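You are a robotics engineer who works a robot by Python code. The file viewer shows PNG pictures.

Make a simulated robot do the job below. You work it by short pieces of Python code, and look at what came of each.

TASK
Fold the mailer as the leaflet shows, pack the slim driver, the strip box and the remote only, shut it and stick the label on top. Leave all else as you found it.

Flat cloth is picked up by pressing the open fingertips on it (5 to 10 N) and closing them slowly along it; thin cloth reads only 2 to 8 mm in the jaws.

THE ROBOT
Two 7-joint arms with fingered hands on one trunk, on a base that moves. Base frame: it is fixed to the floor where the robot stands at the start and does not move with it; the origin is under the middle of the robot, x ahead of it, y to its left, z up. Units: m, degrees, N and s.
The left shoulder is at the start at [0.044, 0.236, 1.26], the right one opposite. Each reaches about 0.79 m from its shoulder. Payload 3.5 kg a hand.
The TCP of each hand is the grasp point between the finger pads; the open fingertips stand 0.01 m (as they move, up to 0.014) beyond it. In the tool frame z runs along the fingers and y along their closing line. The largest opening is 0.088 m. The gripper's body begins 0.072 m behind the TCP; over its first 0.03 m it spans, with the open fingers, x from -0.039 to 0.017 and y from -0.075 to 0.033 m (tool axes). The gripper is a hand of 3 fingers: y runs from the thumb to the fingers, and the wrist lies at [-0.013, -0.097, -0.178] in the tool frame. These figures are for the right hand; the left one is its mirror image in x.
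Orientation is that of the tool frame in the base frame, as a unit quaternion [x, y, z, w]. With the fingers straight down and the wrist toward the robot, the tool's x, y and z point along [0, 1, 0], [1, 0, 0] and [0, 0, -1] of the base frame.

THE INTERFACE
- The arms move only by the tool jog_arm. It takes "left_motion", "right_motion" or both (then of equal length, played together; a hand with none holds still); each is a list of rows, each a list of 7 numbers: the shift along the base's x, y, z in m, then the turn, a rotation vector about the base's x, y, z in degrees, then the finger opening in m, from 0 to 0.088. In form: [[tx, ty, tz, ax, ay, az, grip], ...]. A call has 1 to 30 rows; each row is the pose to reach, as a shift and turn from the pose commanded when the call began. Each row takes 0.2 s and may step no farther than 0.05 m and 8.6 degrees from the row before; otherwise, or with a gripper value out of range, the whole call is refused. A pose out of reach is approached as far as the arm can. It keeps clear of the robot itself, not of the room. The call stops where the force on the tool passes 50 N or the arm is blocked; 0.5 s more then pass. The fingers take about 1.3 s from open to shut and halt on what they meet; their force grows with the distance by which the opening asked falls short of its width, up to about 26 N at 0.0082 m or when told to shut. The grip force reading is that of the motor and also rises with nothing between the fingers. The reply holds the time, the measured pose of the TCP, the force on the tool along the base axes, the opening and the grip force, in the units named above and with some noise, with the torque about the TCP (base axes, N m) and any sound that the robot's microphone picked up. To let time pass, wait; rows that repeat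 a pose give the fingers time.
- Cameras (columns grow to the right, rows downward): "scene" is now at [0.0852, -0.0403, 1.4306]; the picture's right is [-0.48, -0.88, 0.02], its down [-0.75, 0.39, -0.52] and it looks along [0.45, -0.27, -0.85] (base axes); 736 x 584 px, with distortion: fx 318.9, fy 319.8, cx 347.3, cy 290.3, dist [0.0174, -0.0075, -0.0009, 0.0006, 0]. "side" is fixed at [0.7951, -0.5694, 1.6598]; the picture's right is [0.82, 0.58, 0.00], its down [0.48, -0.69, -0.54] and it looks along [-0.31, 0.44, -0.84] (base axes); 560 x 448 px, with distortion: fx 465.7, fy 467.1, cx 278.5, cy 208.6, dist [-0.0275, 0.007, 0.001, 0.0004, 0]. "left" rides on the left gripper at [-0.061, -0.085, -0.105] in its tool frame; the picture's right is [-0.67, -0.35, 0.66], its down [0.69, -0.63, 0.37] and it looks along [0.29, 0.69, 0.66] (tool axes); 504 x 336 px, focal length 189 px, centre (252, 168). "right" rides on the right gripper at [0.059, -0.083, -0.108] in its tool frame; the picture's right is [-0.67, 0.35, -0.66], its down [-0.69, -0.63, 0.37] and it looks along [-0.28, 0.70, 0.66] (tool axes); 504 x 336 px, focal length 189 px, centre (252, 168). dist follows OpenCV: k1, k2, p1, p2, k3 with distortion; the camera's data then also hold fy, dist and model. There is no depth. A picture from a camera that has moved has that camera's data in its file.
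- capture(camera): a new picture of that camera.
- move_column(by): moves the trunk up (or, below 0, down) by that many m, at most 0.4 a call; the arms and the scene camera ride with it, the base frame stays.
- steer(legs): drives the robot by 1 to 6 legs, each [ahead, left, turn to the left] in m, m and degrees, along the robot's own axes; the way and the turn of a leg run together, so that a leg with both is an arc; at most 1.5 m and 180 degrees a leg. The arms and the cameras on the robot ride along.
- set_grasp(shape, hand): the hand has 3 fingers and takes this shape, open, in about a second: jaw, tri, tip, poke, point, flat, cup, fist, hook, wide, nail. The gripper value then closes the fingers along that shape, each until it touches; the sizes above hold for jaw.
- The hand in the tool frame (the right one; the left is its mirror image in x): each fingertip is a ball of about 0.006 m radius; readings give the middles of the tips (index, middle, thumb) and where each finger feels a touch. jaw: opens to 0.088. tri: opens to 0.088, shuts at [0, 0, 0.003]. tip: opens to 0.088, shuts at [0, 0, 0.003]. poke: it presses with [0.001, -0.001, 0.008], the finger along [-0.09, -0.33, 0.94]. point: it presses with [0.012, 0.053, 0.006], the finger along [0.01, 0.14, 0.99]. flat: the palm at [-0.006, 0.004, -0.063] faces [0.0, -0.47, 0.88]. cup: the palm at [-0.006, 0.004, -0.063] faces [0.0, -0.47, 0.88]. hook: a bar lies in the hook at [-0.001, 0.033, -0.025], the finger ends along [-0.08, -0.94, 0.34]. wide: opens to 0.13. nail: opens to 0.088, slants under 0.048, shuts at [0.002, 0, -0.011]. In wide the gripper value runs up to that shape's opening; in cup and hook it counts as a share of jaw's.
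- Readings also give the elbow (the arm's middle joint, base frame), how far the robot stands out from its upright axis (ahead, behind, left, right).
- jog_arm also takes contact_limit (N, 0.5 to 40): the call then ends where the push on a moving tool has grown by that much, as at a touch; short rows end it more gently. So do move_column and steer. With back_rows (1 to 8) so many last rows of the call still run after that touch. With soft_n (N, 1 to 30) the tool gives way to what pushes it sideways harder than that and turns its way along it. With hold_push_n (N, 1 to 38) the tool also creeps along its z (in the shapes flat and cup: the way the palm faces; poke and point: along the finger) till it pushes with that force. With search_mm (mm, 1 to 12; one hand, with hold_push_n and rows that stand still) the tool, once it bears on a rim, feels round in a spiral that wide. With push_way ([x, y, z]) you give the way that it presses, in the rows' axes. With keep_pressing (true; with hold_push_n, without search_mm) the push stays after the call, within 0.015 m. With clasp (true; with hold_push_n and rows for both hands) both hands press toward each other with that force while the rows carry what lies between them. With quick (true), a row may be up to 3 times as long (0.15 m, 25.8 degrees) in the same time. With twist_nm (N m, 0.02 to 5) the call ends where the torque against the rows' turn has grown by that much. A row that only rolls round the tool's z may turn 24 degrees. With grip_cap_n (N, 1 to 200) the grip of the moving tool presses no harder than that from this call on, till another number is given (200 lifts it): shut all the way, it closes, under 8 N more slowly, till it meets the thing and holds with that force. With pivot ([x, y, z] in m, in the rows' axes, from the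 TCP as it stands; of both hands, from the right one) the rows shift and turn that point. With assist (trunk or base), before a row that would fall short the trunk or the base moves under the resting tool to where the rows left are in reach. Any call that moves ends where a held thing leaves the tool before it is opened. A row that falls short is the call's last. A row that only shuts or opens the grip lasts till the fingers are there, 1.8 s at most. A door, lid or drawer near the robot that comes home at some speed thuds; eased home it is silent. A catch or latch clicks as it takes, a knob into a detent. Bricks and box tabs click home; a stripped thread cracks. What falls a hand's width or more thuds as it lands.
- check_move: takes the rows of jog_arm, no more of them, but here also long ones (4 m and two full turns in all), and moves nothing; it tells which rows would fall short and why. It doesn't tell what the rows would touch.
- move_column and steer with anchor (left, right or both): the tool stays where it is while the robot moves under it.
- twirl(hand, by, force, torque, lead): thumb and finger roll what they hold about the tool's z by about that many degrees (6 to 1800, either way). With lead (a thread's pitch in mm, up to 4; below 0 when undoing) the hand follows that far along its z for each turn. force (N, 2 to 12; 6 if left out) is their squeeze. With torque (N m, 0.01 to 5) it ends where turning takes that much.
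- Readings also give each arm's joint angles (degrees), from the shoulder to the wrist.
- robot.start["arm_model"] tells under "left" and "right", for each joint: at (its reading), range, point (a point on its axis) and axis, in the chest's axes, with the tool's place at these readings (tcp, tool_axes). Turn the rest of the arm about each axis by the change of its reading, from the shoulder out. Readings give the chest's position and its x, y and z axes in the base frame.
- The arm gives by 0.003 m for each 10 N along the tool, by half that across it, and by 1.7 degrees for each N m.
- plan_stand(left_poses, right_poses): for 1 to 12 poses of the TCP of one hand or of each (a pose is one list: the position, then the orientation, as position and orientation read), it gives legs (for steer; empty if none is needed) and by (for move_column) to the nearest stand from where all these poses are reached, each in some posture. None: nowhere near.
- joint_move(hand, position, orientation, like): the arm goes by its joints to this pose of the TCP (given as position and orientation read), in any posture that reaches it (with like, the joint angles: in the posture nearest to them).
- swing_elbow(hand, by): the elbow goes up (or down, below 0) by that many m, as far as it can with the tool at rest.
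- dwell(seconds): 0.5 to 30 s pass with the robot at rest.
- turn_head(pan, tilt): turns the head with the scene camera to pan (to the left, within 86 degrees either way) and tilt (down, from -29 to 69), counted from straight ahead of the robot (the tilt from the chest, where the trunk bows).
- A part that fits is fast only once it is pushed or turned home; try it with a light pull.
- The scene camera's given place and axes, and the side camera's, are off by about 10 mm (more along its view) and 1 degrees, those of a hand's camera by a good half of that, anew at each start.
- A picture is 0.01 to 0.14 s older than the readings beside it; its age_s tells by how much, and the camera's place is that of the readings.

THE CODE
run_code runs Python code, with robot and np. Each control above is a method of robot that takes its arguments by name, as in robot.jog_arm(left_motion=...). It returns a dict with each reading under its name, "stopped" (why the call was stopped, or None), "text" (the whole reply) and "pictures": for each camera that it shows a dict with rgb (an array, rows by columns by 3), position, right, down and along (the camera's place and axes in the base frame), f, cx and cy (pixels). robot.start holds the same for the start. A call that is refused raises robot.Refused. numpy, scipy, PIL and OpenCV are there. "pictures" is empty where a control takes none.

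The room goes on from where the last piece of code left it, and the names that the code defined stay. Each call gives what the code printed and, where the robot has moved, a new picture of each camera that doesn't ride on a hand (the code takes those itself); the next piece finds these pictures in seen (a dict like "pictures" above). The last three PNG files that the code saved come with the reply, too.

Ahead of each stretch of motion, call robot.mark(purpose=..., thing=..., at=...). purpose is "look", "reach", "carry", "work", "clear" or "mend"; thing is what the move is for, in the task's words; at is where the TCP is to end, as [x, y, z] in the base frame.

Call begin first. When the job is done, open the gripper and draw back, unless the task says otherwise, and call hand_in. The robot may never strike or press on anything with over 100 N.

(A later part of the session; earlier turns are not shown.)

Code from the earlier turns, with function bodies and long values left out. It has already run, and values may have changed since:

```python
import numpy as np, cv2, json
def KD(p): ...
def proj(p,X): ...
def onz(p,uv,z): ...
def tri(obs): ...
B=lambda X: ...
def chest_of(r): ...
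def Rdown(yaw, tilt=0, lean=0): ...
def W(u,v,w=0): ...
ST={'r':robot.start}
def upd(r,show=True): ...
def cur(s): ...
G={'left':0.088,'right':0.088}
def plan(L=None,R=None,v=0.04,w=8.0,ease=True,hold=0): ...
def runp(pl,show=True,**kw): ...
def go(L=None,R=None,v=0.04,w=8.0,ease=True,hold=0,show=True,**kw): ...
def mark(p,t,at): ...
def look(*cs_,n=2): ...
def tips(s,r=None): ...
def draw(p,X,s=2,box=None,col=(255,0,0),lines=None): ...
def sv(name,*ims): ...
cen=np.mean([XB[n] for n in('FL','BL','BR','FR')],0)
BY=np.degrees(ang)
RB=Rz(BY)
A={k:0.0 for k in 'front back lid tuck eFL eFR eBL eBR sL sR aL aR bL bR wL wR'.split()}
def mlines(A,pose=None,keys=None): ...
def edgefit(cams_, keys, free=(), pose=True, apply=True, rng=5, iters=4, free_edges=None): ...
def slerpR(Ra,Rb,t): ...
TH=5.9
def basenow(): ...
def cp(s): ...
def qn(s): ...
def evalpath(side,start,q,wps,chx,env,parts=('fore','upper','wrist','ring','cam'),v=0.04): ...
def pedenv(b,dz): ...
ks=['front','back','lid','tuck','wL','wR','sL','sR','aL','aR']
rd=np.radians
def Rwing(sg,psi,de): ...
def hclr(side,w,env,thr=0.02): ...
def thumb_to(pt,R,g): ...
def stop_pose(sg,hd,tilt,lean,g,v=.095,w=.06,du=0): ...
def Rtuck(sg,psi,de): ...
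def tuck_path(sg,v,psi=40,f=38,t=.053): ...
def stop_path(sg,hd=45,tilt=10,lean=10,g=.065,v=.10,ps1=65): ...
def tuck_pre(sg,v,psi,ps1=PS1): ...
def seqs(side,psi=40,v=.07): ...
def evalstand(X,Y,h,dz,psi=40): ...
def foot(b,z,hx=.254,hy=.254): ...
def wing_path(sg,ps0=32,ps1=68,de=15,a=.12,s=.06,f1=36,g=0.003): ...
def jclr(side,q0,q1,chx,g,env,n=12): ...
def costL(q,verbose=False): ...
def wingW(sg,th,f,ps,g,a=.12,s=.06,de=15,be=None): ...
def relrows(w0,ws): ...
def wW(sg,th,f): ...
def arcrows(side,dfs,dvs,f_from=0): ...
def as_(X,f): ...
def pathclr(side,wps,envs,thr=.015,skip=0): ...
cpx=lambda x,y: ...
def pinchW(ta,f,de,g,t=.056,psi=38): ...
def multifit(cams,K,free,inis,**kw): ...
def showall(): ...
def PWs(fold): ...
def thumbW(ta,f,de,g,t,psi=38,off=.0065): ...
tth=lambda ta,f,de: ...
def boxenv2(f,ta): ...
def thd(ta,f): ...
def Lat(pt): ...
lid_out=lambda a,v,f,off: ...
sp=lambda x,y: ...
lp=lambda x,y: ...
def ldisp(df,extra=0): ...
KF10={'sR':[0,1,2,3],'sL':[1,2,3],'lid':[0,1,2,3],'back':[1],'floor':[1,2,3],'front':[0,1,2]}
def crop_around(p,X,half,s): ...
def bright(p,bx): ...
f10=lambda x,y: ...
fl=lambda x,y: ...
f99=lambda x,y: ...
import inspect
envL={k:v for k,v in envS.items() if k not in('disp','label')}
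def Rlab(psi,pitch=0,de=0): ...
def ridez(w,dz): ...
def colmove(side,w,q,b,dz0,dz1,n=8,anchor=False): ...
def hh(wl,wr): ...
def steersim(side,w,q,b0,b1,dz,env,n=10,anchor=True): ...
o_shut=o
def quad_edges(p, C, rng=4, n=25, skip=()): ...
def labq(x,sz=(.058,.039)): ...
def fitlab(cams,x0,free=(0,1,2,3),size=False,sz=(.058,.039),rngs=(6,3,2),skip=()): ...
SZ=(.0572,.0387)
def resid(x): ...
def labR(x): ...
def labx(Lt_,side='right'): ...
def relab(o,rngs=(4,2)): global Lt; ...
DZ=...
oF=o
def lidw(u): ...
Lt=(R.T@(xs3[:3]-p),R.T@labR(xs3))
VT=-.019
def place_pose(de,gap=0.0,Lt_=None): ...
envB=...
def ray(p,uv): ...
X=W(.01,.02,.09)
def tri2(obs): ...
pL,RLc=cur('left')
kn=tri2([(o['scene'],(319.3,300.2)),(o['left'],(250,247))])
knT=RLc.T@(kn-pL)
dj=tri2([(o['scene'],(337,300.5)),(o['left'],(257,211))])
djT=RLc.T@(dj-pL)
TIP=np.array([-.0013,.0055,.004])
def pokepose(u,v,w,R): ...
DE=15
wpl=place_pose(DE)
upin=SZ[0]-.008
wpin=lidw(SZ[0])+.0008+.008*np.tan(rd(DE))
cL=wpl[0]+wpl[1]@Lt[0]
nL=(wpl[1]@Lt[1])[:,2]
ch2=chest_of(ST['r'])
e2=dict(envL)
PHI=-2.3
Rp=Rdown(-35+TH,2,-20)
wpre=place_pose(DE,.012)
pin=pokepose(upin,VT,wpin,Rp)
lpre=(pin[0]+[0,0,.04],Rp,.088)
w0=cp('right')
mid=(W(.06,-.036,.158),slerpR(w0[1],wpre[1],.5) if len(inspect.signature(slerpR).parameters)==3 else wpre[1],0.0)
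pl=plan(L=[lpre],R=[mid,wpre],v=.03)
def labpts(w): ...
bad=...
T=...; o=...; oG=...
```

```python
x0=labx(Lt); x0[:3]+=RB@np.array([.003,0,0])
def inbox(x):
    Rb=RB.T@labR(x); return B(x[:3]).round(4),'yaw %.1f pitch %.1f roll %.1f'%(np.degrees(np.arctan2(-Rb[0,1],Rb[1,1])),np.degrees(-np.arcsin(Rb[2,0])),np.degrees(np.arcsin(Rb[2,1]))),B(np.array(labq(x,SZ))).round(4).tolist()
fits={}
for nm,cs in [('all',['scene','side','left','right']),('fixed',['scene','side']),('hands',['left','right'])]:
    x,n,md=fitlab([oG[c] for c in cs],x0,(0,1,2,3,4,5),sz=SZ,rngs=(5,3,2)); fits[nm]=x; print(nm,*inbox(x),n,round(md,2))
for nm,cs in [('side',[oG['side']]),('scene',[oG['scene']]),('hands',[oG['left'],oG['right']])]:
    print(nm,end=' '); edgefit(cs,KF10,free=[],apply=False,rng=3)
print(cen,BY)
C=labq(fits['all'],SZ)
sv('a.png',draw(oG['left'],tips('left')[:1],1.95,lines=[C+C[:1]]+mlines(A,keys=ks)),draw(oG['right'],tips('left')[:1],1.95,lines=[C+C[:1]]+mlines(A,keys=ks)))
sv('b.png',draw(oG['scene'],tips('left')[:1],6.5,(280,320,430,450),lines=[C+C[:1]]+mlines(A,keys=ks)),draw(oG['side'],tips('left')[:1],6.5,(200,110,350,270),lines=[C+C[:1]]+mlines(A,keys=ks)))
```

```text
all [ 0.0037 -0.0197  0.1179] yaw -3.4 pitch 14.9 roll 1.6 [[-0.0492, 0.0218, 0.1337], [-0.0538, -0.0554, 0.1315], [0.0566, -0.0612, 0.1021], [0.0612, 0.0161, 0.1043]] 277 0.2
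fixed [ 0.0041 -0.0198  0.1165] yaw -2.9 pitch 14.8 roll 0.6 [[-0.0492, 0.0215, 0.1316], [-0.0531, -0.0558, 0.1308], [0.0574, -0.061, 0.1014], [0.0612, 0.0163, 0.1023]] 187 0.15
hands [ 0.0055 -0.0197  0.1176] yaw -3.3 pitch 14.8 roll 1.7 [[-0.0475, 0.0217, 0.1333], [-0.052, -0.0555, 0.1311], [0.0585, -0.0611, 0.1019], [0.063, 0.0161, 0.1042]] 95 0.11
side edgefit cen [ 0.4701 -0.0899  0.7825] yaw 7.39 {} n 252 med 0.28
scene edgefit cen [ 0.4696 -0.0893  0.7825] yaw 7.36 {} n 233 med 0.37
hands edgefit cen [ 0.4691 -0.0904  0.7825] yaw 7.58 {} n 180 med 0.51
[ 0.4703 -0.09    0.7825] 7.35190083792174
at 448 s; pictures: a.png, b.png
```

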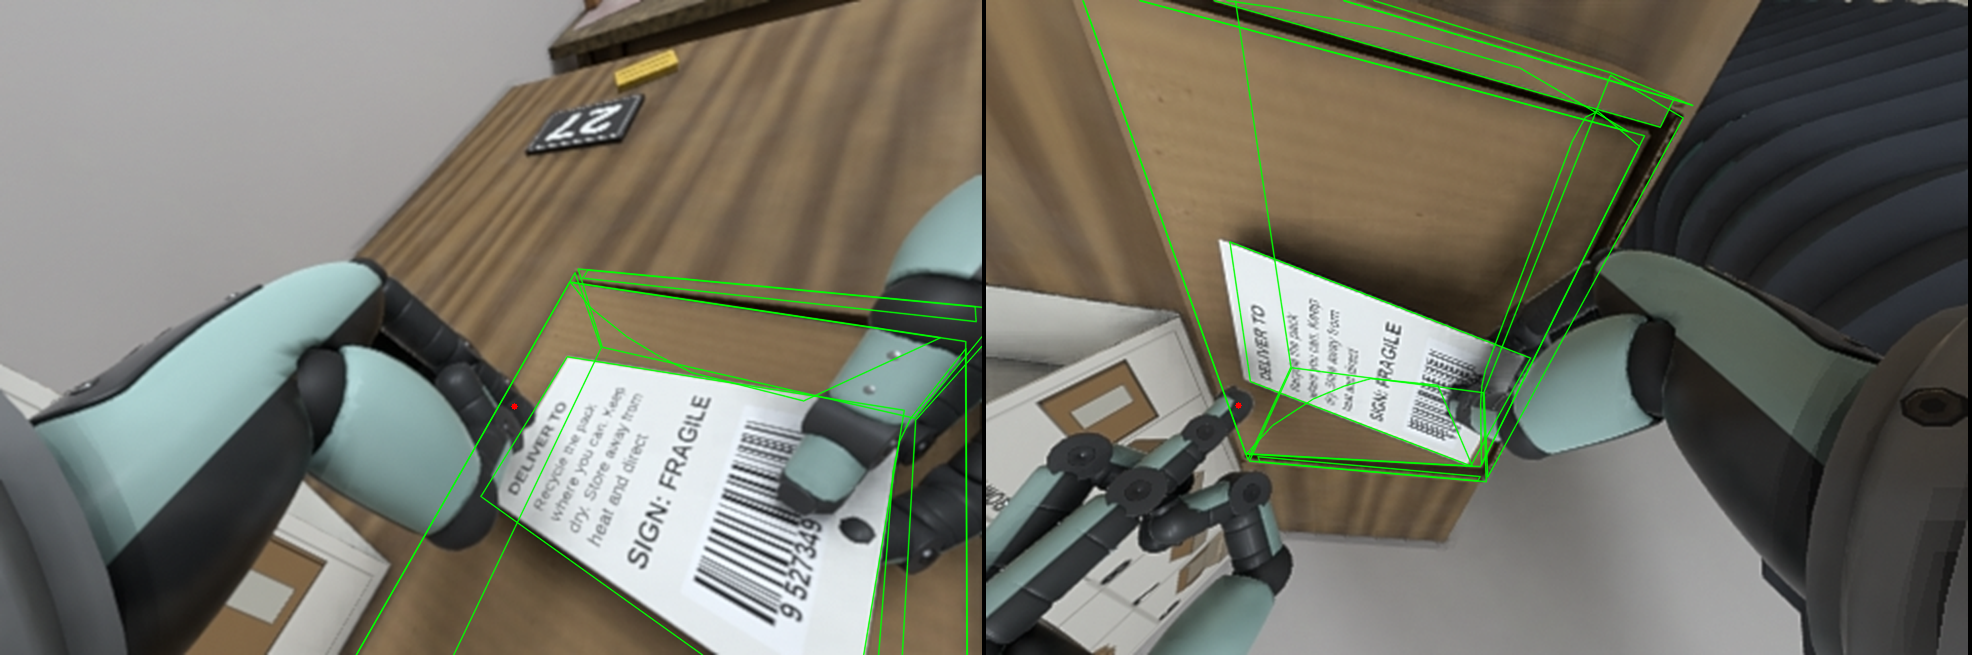

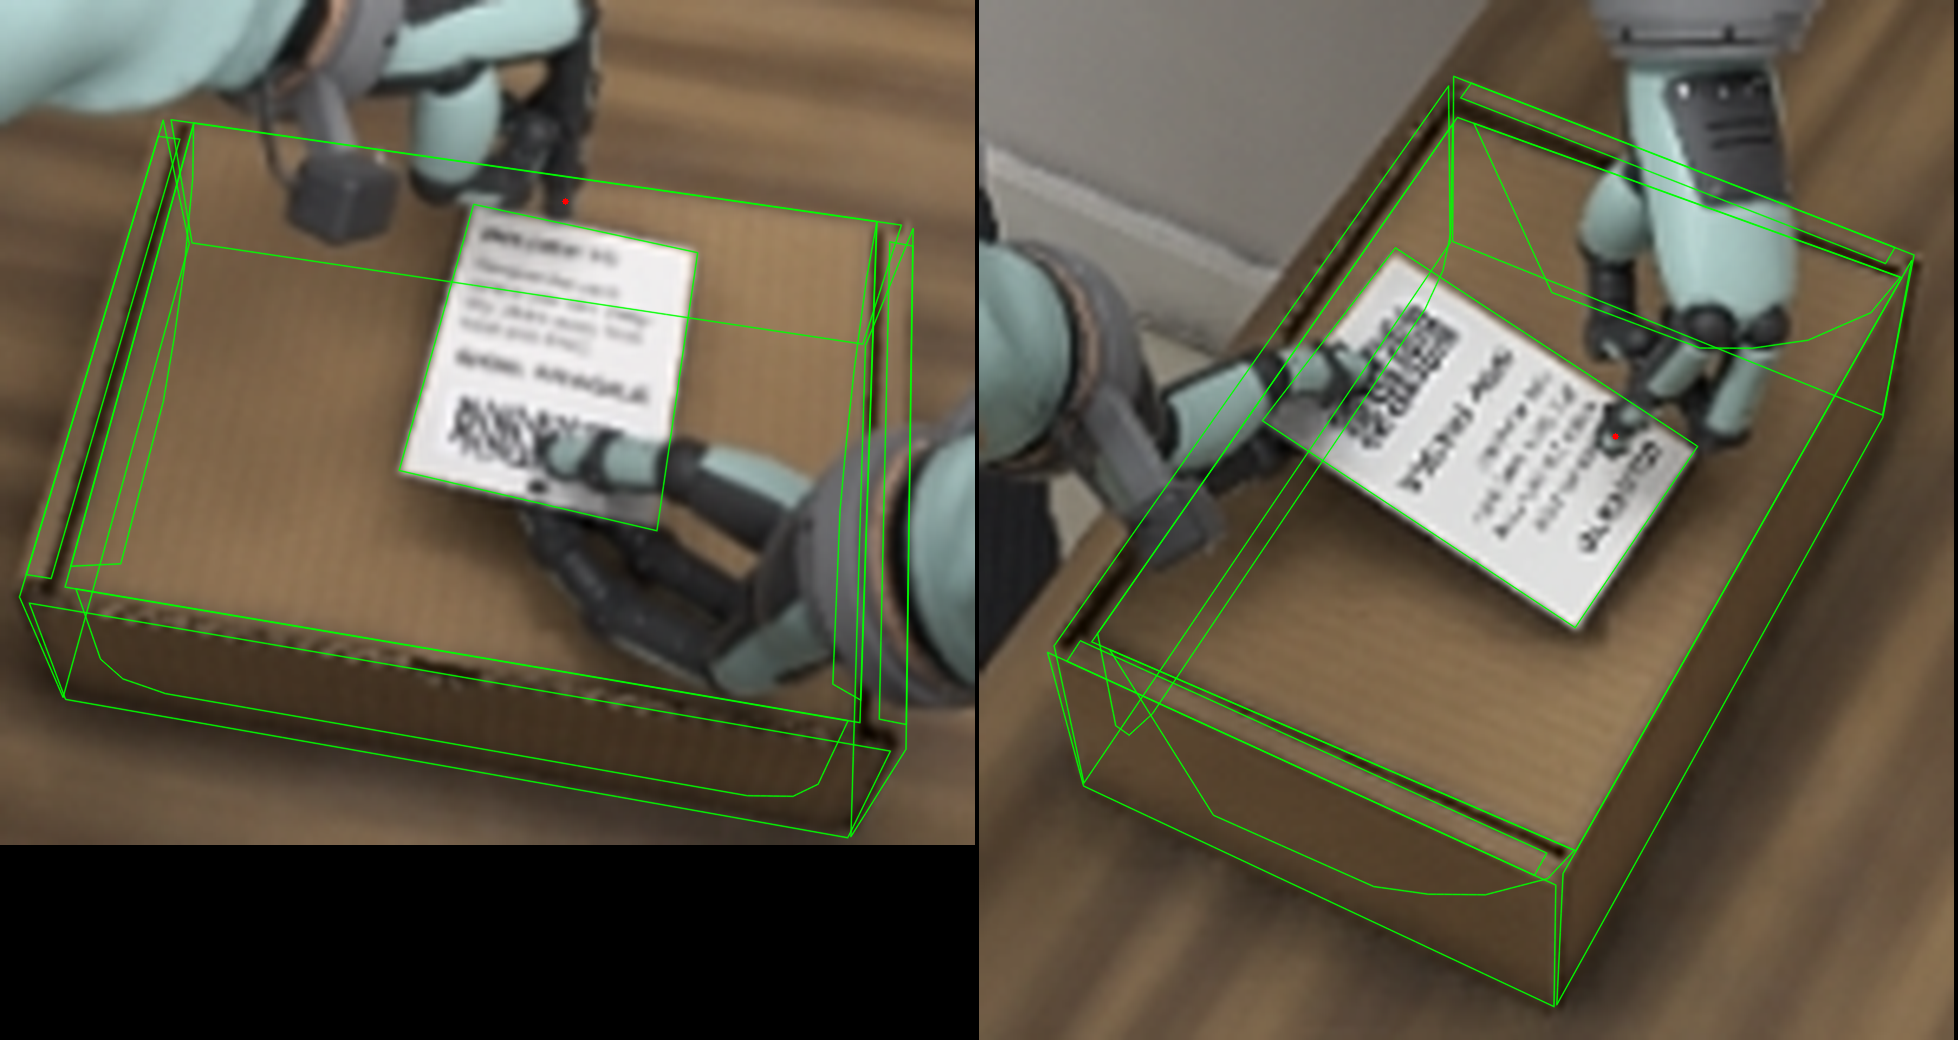

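```python
x=(fits['all']*2+fits['fixed'])/3; p,R=cur('right'); Lt=(R.T@(x[:3]-p),R.T@labR(x))
wpl=place_pose(DE); w4=place_pose(DE,.005); print(B(wpl[0]).round(4),hclr('right',(wpl[0],wpl[1],.008),envB,.02))
mark('carry','label',wpl[0])
r=go(R=[w4,wpl],L=[(pin[0]+[0,0,.010],Rp,.088)],v=.007)
o=look('scene','side','left','right'); oH=o
for nm,cs in [('all',['scene','side','left','right']),('fixed',['scene','side'])]:
    x,n,md=fitlab([o[c] for c in cs],labx(Lt),(0,1,2,3,4,5),sz=SZ,rngs=(5,3,2)); fits[nm]=x; print(nm,*inbox(x),n,round(md,2))
print('tip',B(tips('left')[0]).round(4))
C=labq(fits['all'],SZ)
def lshow(C):
    sv('a.png',draw(o['left'],tips('left')[:1],1.95,lines=[C+C[:1],T]),draw(o['right'],tips('left')[:1],1.95,lines=[C+C[:1],T]))
    sv('b.png',draw(o['scene'],tips('left')[:1],6.5,(280,320,430,450),lines=[T]),draw(o['side'],tips('left')[:1],6.5,(200,110,350,270),lines=[T]))
lshow(C)
```

```text
[-0.0394 -0.0301  0.1165] {'lid:idxT': 14, 'lid:mid': 10, 'lid:idx': 8, 'lid:midT': 18, 'fr:mid': 12, 'fr:idx': 13}
t 449.7 stopped: None
  l p [ 0.5166 -0.0979  0.8933] box [ 0.0449 -0.0138  0.1108] F [0.6, -0.1, 0.1] M [0.0, 0.01, 0.01] w 0.0 gf 0.1 
     q [63.1, 1.6, -81.3, 53.7, 103.1, -37.7, -0.6] el [0.2203, 0.1325, 1.1591]
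  r p [ 0.4353 -0.1244  0.8994] box [-0.0392 -0.0297  0.1169] F [0.0, 1.5, -0.2] M [0.03, 0.01, -0.02] w 0.0036 gf 10.1 
     q [34.9, 67.2, -90.5, 126.8, 8.7, -38.7, -87.8] el [0.4993, -0.4885, 1.2005]
  > right_touch: [[0.004, 0.001, 0.0025], [-0.009, 0.0013, 0.0003], [-0.0008, 0.0009, 0.0026]]
  > left joints allow a turn about the tool's z of: [20.0, 0.0]
  > right joints allow a turn about the tool's z of: [340.0, -210.0]
  > stops so far: 2
all [ 0.0022 -0.0179  0.1038] yaw 2.0 pitch 15.3 roll 0.6 [[-0.0543, 0.0187, 0.1193], [-0.0516, -0.0586, 0.1184], [0.0586, -0.0545, 0.0882], [0.056, 0.0229, 0.0891]] 269 0.23
fixed [ 0.0027 -0.0179  0.102 ] yaw 2.8 pitch 15.9 roll -1.0 [[-0.0542, 0.0183, 0.1171], [-0.0504, -0.059, 0.1184], [0.0595, -0.0541, 0.087], [0.0557, 0.0232, 0.0856]] 172 0.18
tip [ 0.0431 -0.0165  0.1098]
at 450 s; pictures: scene, side, a.png, b.png
```

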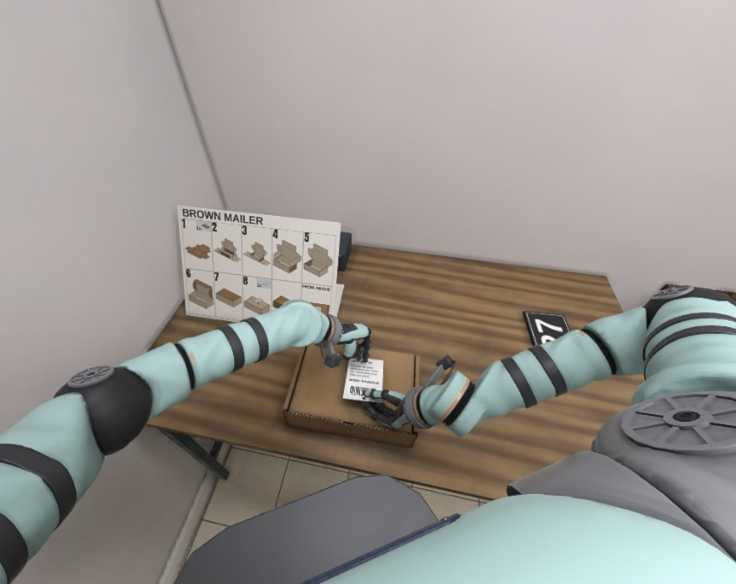

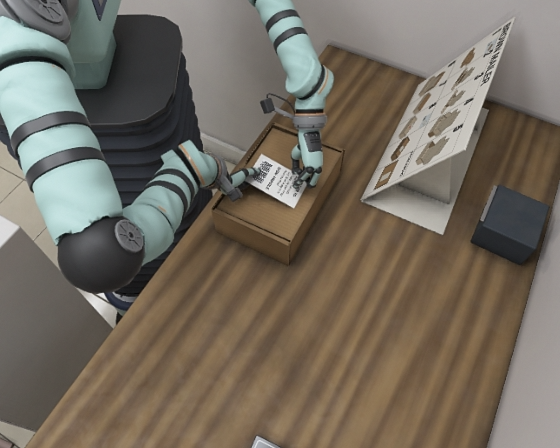

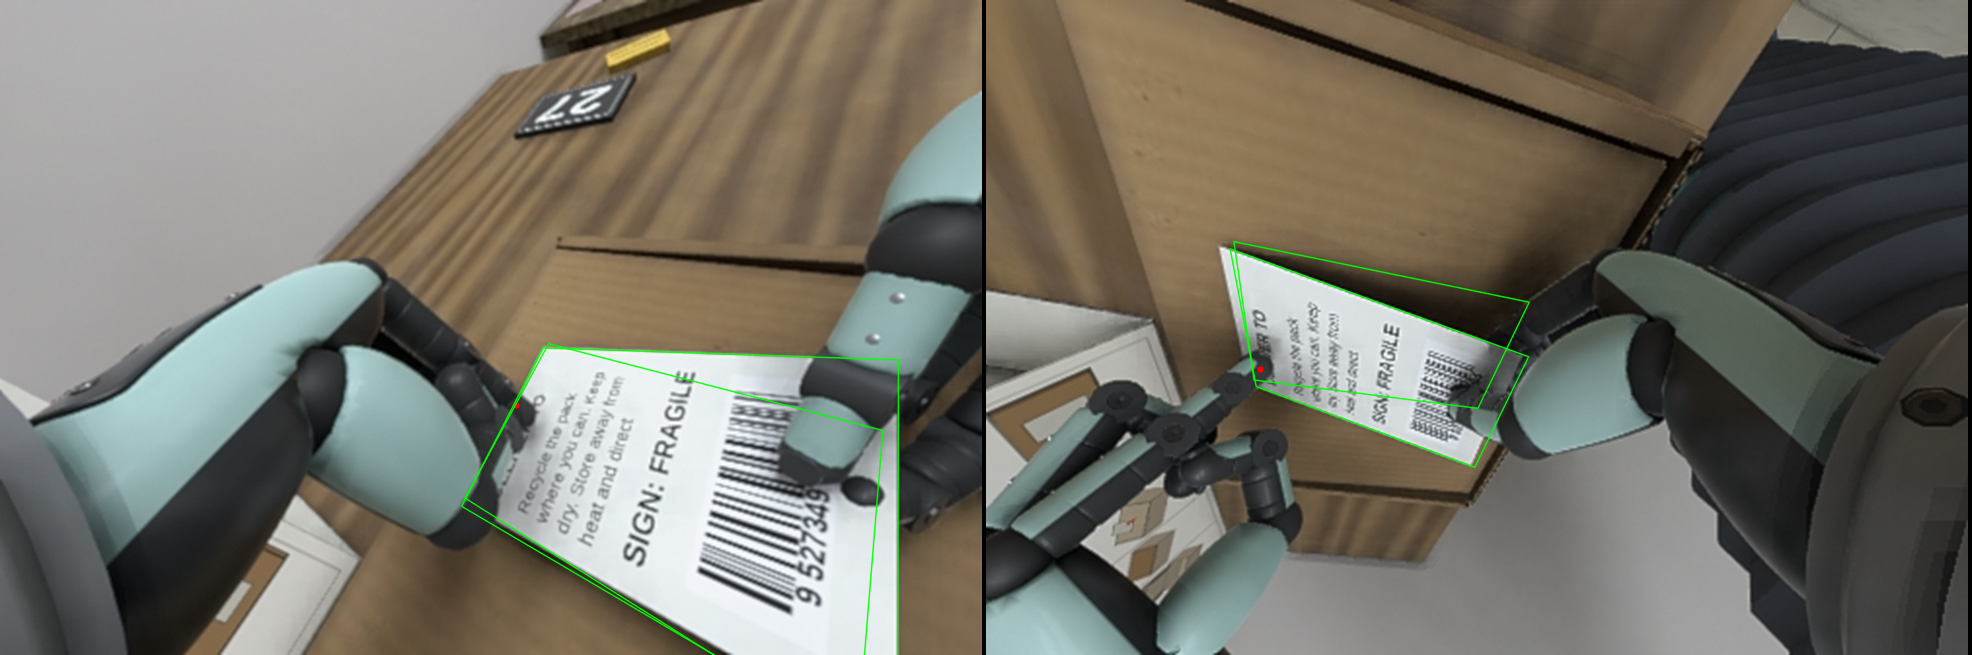

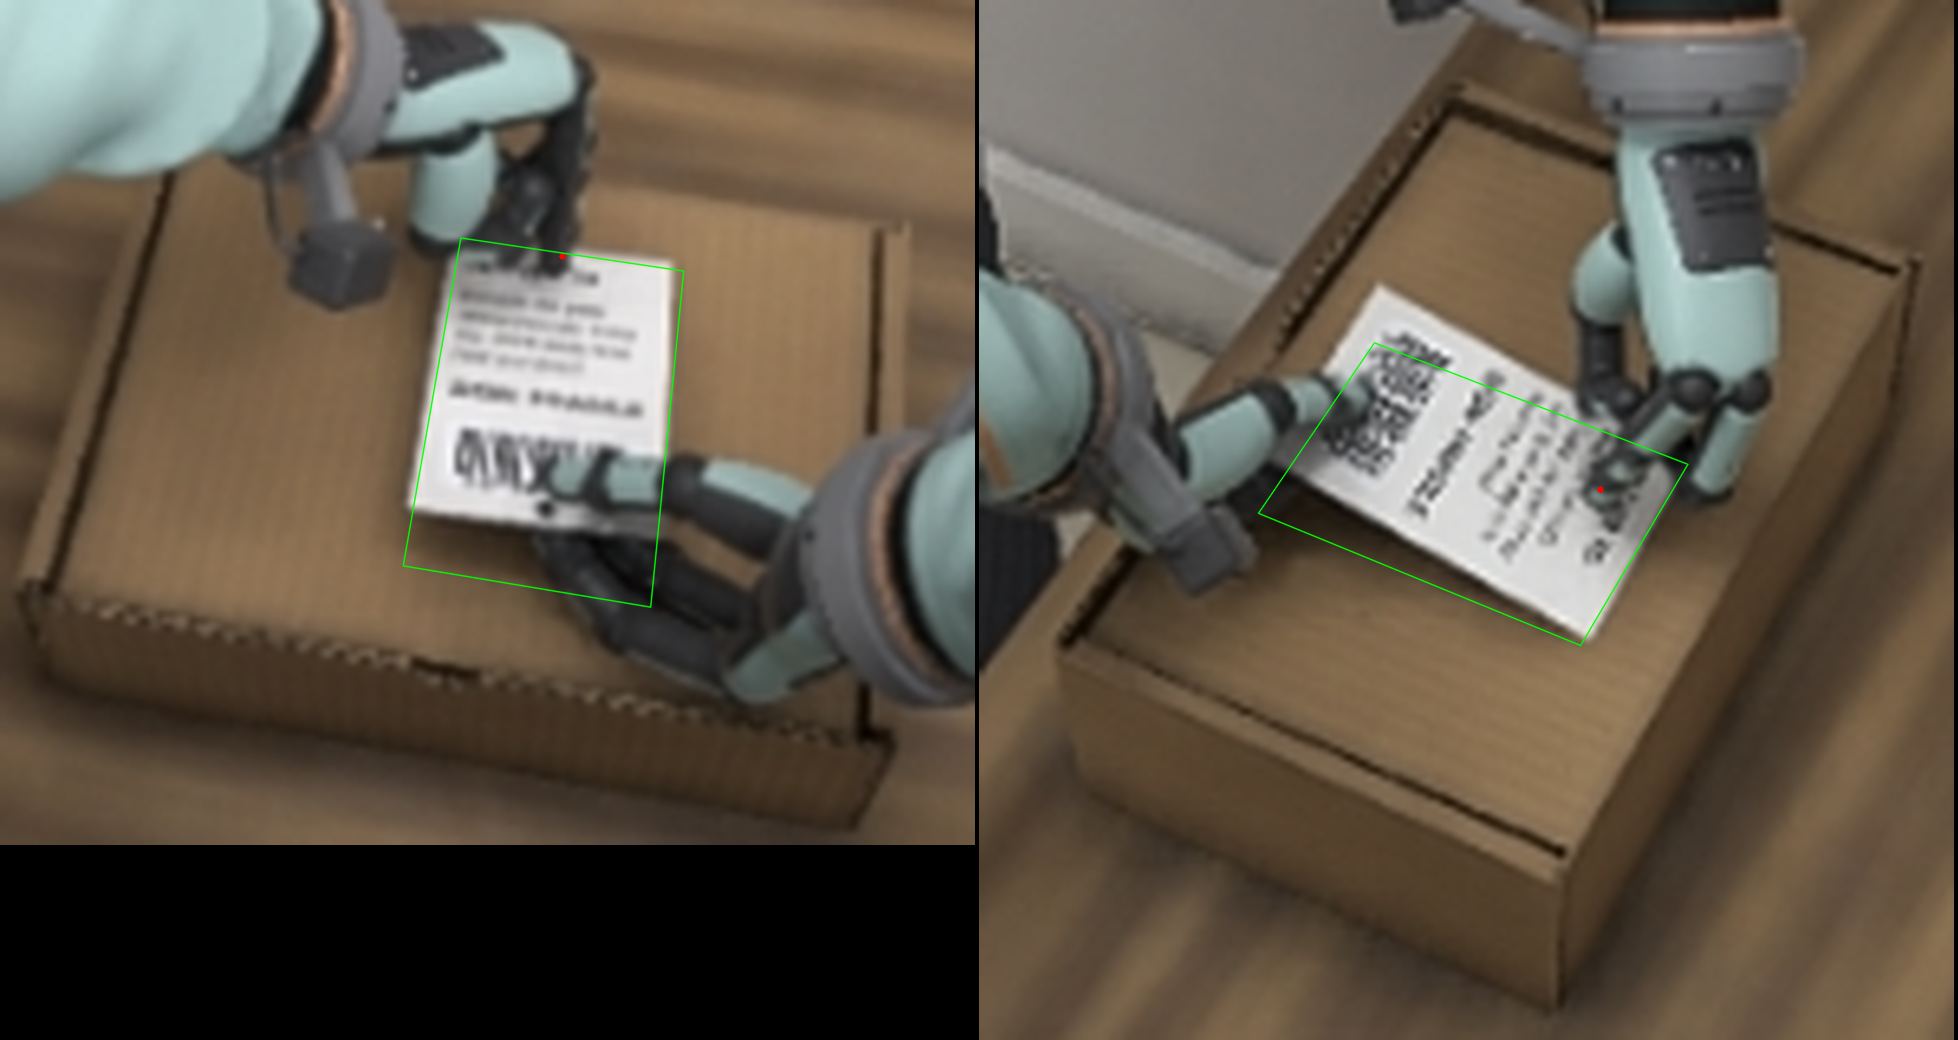

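```python
tp=B(tips('left')[0]); print(np.round(ST['r']['left_fingertips'],4))
dL=RB@(np.array([.0502,-.0185,.0995])-tp); print(dL)
mark('work','label (pin its far edge)',cur('left')[0]+dL)
Lrows=[[*(dL*np.array([a,a,b])),0,0,0,.088] for a,b in((.6,.3),(1,.7),(1,1))]
Rrows=[[0,0,0,0,0,-1.7*a,0.0] for a in(.4,.8,1)]
r=robot.jog_arm(left_motion=Lrows,right_motion=Rrows); upd(r,False); print(B(tips('left')[0]).round(4),r['left_force'])
o=look('scene','side','left','right')
x,n,md=fitlab([o[c] for c in('scene','side','left','right')],fits['all'][:6],(0,1,2,3,4,5),sz=SZ,rngs=(5,3,2)); print(*inbox(x),n,round(md,2))
r=robot.jog_arm(left_motion=[[0,0,0,0,0,0,.088]]*6,hold_push_n=3,push_way=[0,0,-1],keep_pressing=True); upd(r)
print('tip',B(tips('left')[0]).round(4))
o=look('scene','side','left','right'); oI=o
x,n,md=fitlab([o[c] for c in('scene','side','left','right')],x[:6],(0,1,2,3,4,5),sz=SZ,rngs=(5,3,2)); print(*inbox(x),n,round(md,2)); xI=x
lshow(labq(x,SZ))
```

```text
[[-0.0027  0.0002  0.0021]
 [ 0.0075 -0.0026 -0.0394]
 [-0.0052 -0.0022 -0.0346]]
[ 0.0073 -0.001  -0.0103]
[ 0.0516 -0.0176  0.1002] [0.0, 0.1, -0.5]
[ 0.0023 -0.0193  0.1025] yaw 0.0 pitch 15.2 roll 0.8 [[-0.0529, 0.0192, 0.1181], [-0.0529, -0.0582, 0.117], [0.0575, -0.0577, 0.087], [0.0575, 0.0197, 0.0881]] 273 0.26
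t 452.2 stopped: None
  l p [ 0.5236 -0.0973  0.88  ] box [ 0.0519 -0.0141  0.0975] F [0.0, 0.6, 3.3] M [0.04, 0.01, 0.0] w 0.0 gf 0.0 
     q [63.0, -2.3, -82.7, 45.3, 110.9, -36.8, -9.7] el [0.2234, 0.1142, 1.1577]
  r p [ 0.4355 -0.1244  0.9016] box [-0.039  -0.0297  0.1191] F [0.0, -0.4, -0.2] M [0.01, -0.01, 0.0] w 0.0036 gf 9.9 
     q [33.8, 66.3, -89.6, 126.5, 8.5, -40.1, -86.4] el [0.4953, -0.487, 1.1955]
  > left_mean force: [0.34, 0.05, 1.64]
  > left_still pressing with: 3
  > left_touch: [[0.0021, 0.0013, 0.008], -, -]
  > right_mean force: [-0.06, -0.18, -0.24]
  > right_touch: [[0.004, 0.0009, 0.0023], [-0.0087, 0.0005, 0.001], [0.0002, 0.0011, 0.0019]]
  > left joints allow a turn about the tool's z of: [10.0, 0.0]
  > stops so far: 2
tip [ 0.0502 -0.0161  0.0953]
[ 0.0028 -0.0192  0.1018] yaw 0.2 pitch 16.1 roll 0.7 [[-0.0523, 0.0191, 0.1181], [-0.052, -0.0583, 0.1171], [0.0579, -0.0575, 0.0854], [0.0576, 0.0199, 0.0864]] 251 0.24
at 452 s; pictures: scene, side, a.png, b.png
```

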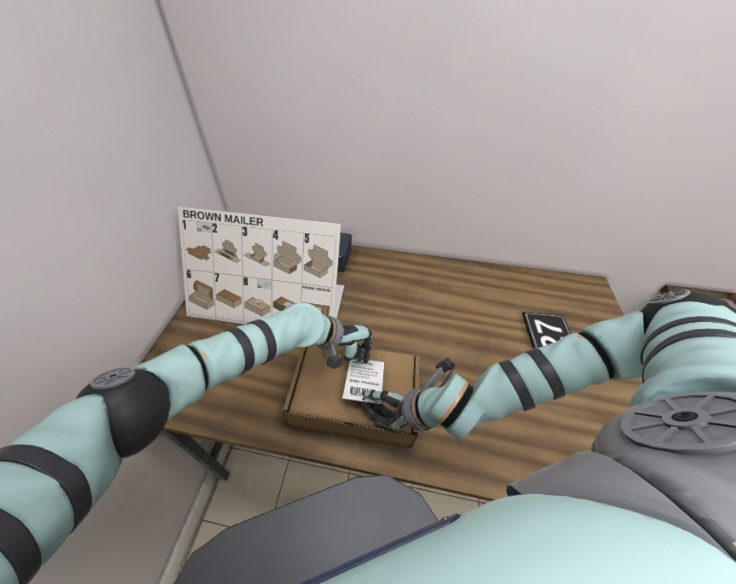

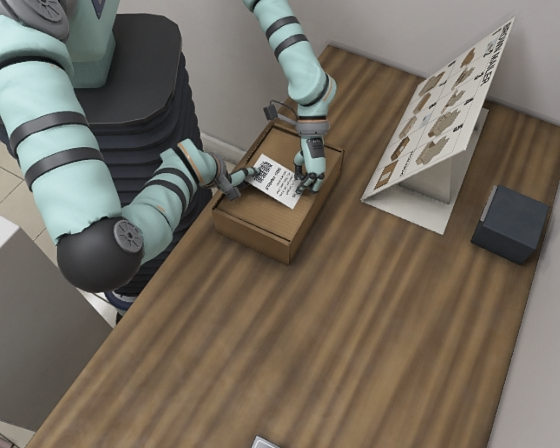

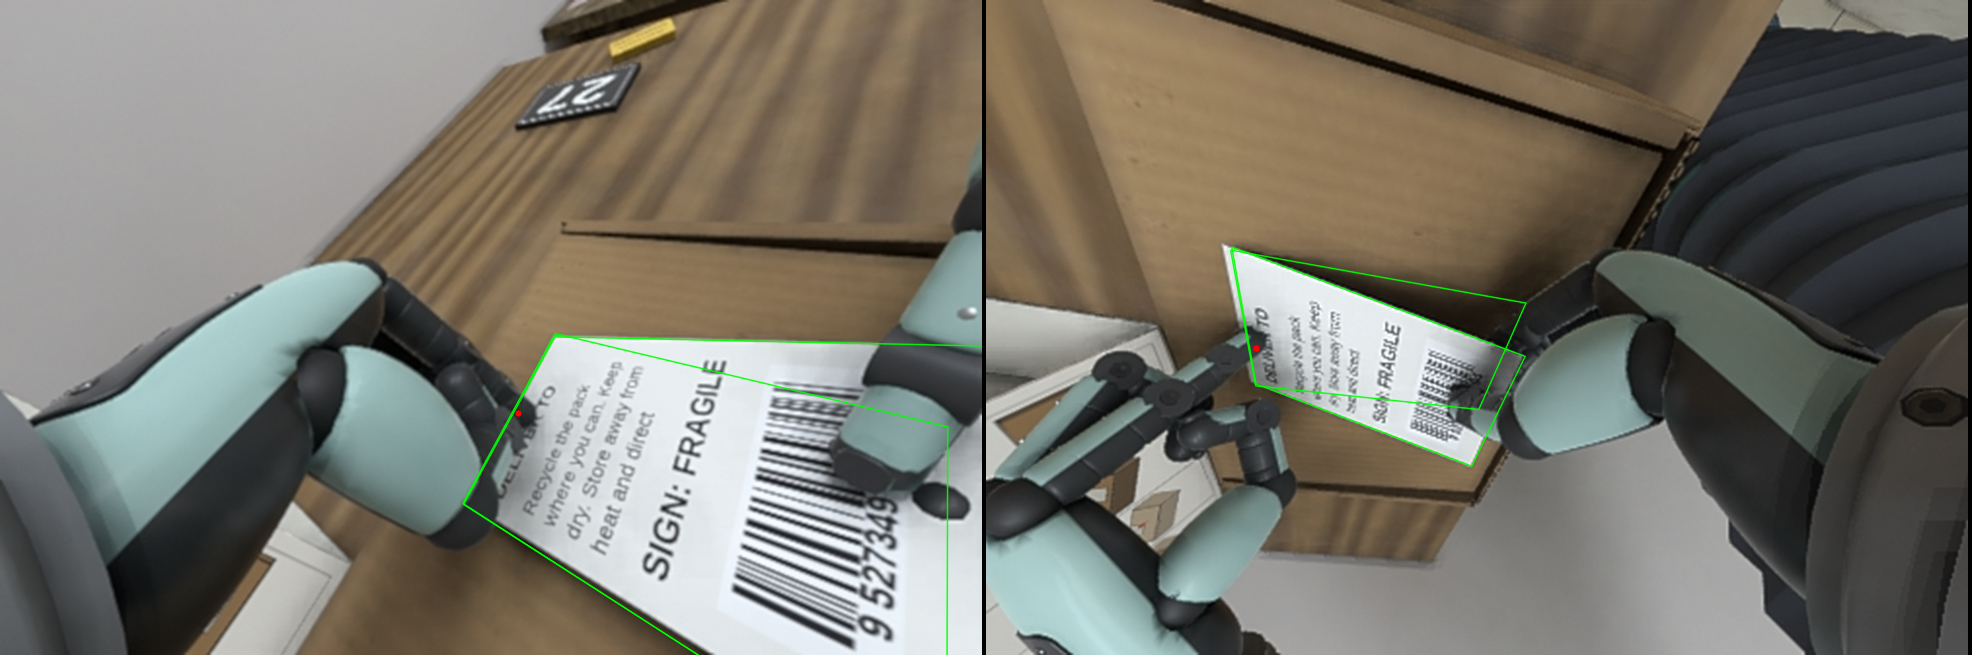

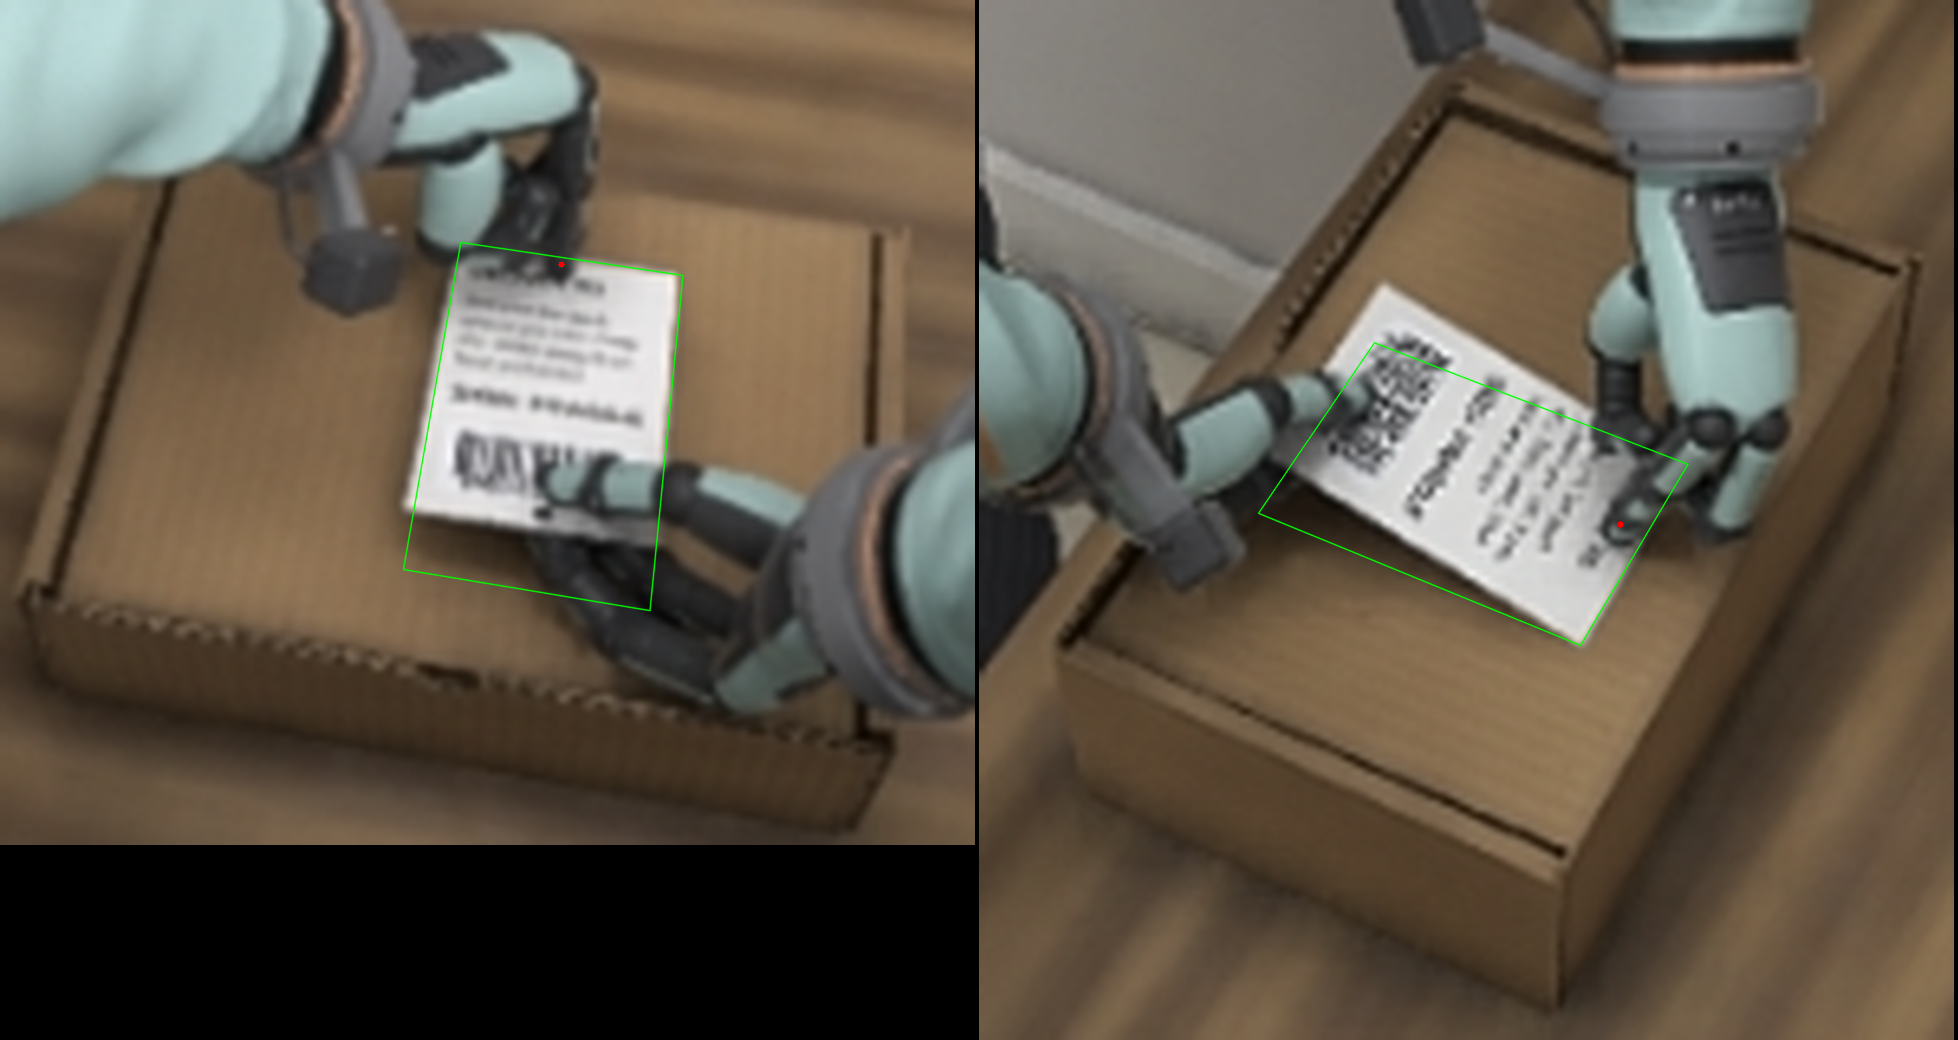

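```python
p,R=cur('right'); out=-RB[:,0]*.037
print(hclr('right',(p,R,.011),envB,.02),hclr('right',(p+out,R,.011),envB,.02))
mark('clear','label',p+out)
r=robot.jog_arm(right_motion=[[0,0,0,0,0,0,.011]]*2); G['right']=.011; upd(r)
o=look('scene','side','left','right')
x,n,md=fitlab([o[c] for c in('scene','side','left','right')],xI[:6],(0,1,2,3,4,5),sz=SZ,rngs=(6,3,2)); print(*inbox(x),n,round(md,2))
bx=B(x[:3]); ok=abs(bx[0]-.002)<.005 and abs(bx[1]-VT)<.005 and r['left_force'][2]>1.2
if ok:
    r=robot.jog_arm(right_motion=[[*(out*a),0,0,0,.011] for a in np.linspace(0,1,9)[1:]]); upd(r)
    o=look('scene','side','left','right'); oJ=o
    x0=np.r_[W(0,VT,lidw(0)),BY-TH,PHI,0]
    x,n,md=fitlab([o[c] for c in('scene','side','left','right')],x0,(0,1,2,3,4,5),sz=SZ,rngs=(6,3,2)); print(*inbox(x),n,round(md,2)); xJ=x
print('tip',B(tips('left')[0]).round(4))
lshow(labq(x,SZ))
```

```text
{'lid:idxT': 15, 'lid:mid': 12, 'lid:idx': 10, 'lid:midT': 19, 'fr:mid': 14, 'fr:idx': 15} {'lid:idxT': 16, 'lid:mid': 15, 'lid:idx': 11, 'lid:midT': 20, 'fr:idxT': 17, 'fr:mid': 10, 'fr:idx': 8, 'fr:midT': 17}
t 453.6 stopped: None
  l p [ 0.5234 -0.0975  0.8798] box [ 0.0517 -0.0143  0.0973] F [0.1, -0.3, 2.5] M [-0.01, -0.01, 0.01] w 0.0 gf 0.0 
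     q [63.0, -2.4, -82.7, 45.2, 110.9, -36.8, -9.7] el [0.2239, 0.1089, 1.1647]
  r p [ 0.4357 -0.1249  0.9011] box [-0.0388 -0.0302  0.1186] F [0.4, -0.7, 0.7] M [0.04, -0.01, -0.03] w 0.0078 gf 0.0 
     q [33.7, 66.4, -89.6, 126.4, 8.3, -40.0, -86.4] el [0.4954, -0.4876, 1.1973]
  > left_mean force: [0.19, 0.38, 2.83]
  > left_still pressing with: 3
  > left_touch: [[0.0017, 0.0018, 0.0078], -, -]
  > right_mean force: [-0.04, -0.06, 0.01]
  > right joints allow a turn about the tool's z of: [340.0, -210.0]
  > stops so far: 2
[ 0.0028 -0.0193  0.1005] yaw 0.3 pitch 14.9 roll 0.8 [[-0.0527, 0.0189, 0.1157], [-0.0522, -0.0585, 0.1147], [0.0583, -0.0575, 0.0852], [0.0579, 0.0199, 0.0862]] 262 0.25
t 455.6 stopped: None
  l p [ 0.5239 -0.1002  0.8772] box [ 0.0518 -0.017   0.0947] F [0.8, 1.0, 1.1] M [0.03, 0.0, 0.01] w 0.0 gf 0.0 
     q [62.8, -2.8, -82.4, 44.4, 111.1, -37.0, -10.4] el [0.2241, 0.1104, 1.1591]
  r p [ 0.3982 -0.1292  0.8996] box [-0.0766 -0.0297  0.1171] F [0.0, -1.0, -0.1] M [0.02, 0.01, -0.01] w 0.0096 gf 0.1 
     q [28.8, 64.2, -89.3, 130.3, 5.5, -47.2, -84.1] el [0.4834, -0.4932, 1.1747]
  > left_still pressing with: 3
  > left_touch: [[0.0023, 0.0005, 0.0073], -, -]
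  > right joints allow a turn about the tool's z of: [350.0, -210.0]
  > stops so far: 2
[ 0.0002 -0.0197  0.0847] yaw 0.6 pitch -2.7 roll 0.1 [[-0.0574, 0.0184, 0.0821], [-0.0566, -0.059, 0.0819], [0.0577, -0.0578, 0.0873], [0.0569, 0.0196, 0.0875]] 263 0.19
tip [ 0.0494 -0.018   0.0934]
at 456 s; pictures: scene, side, a.png, b.png
```

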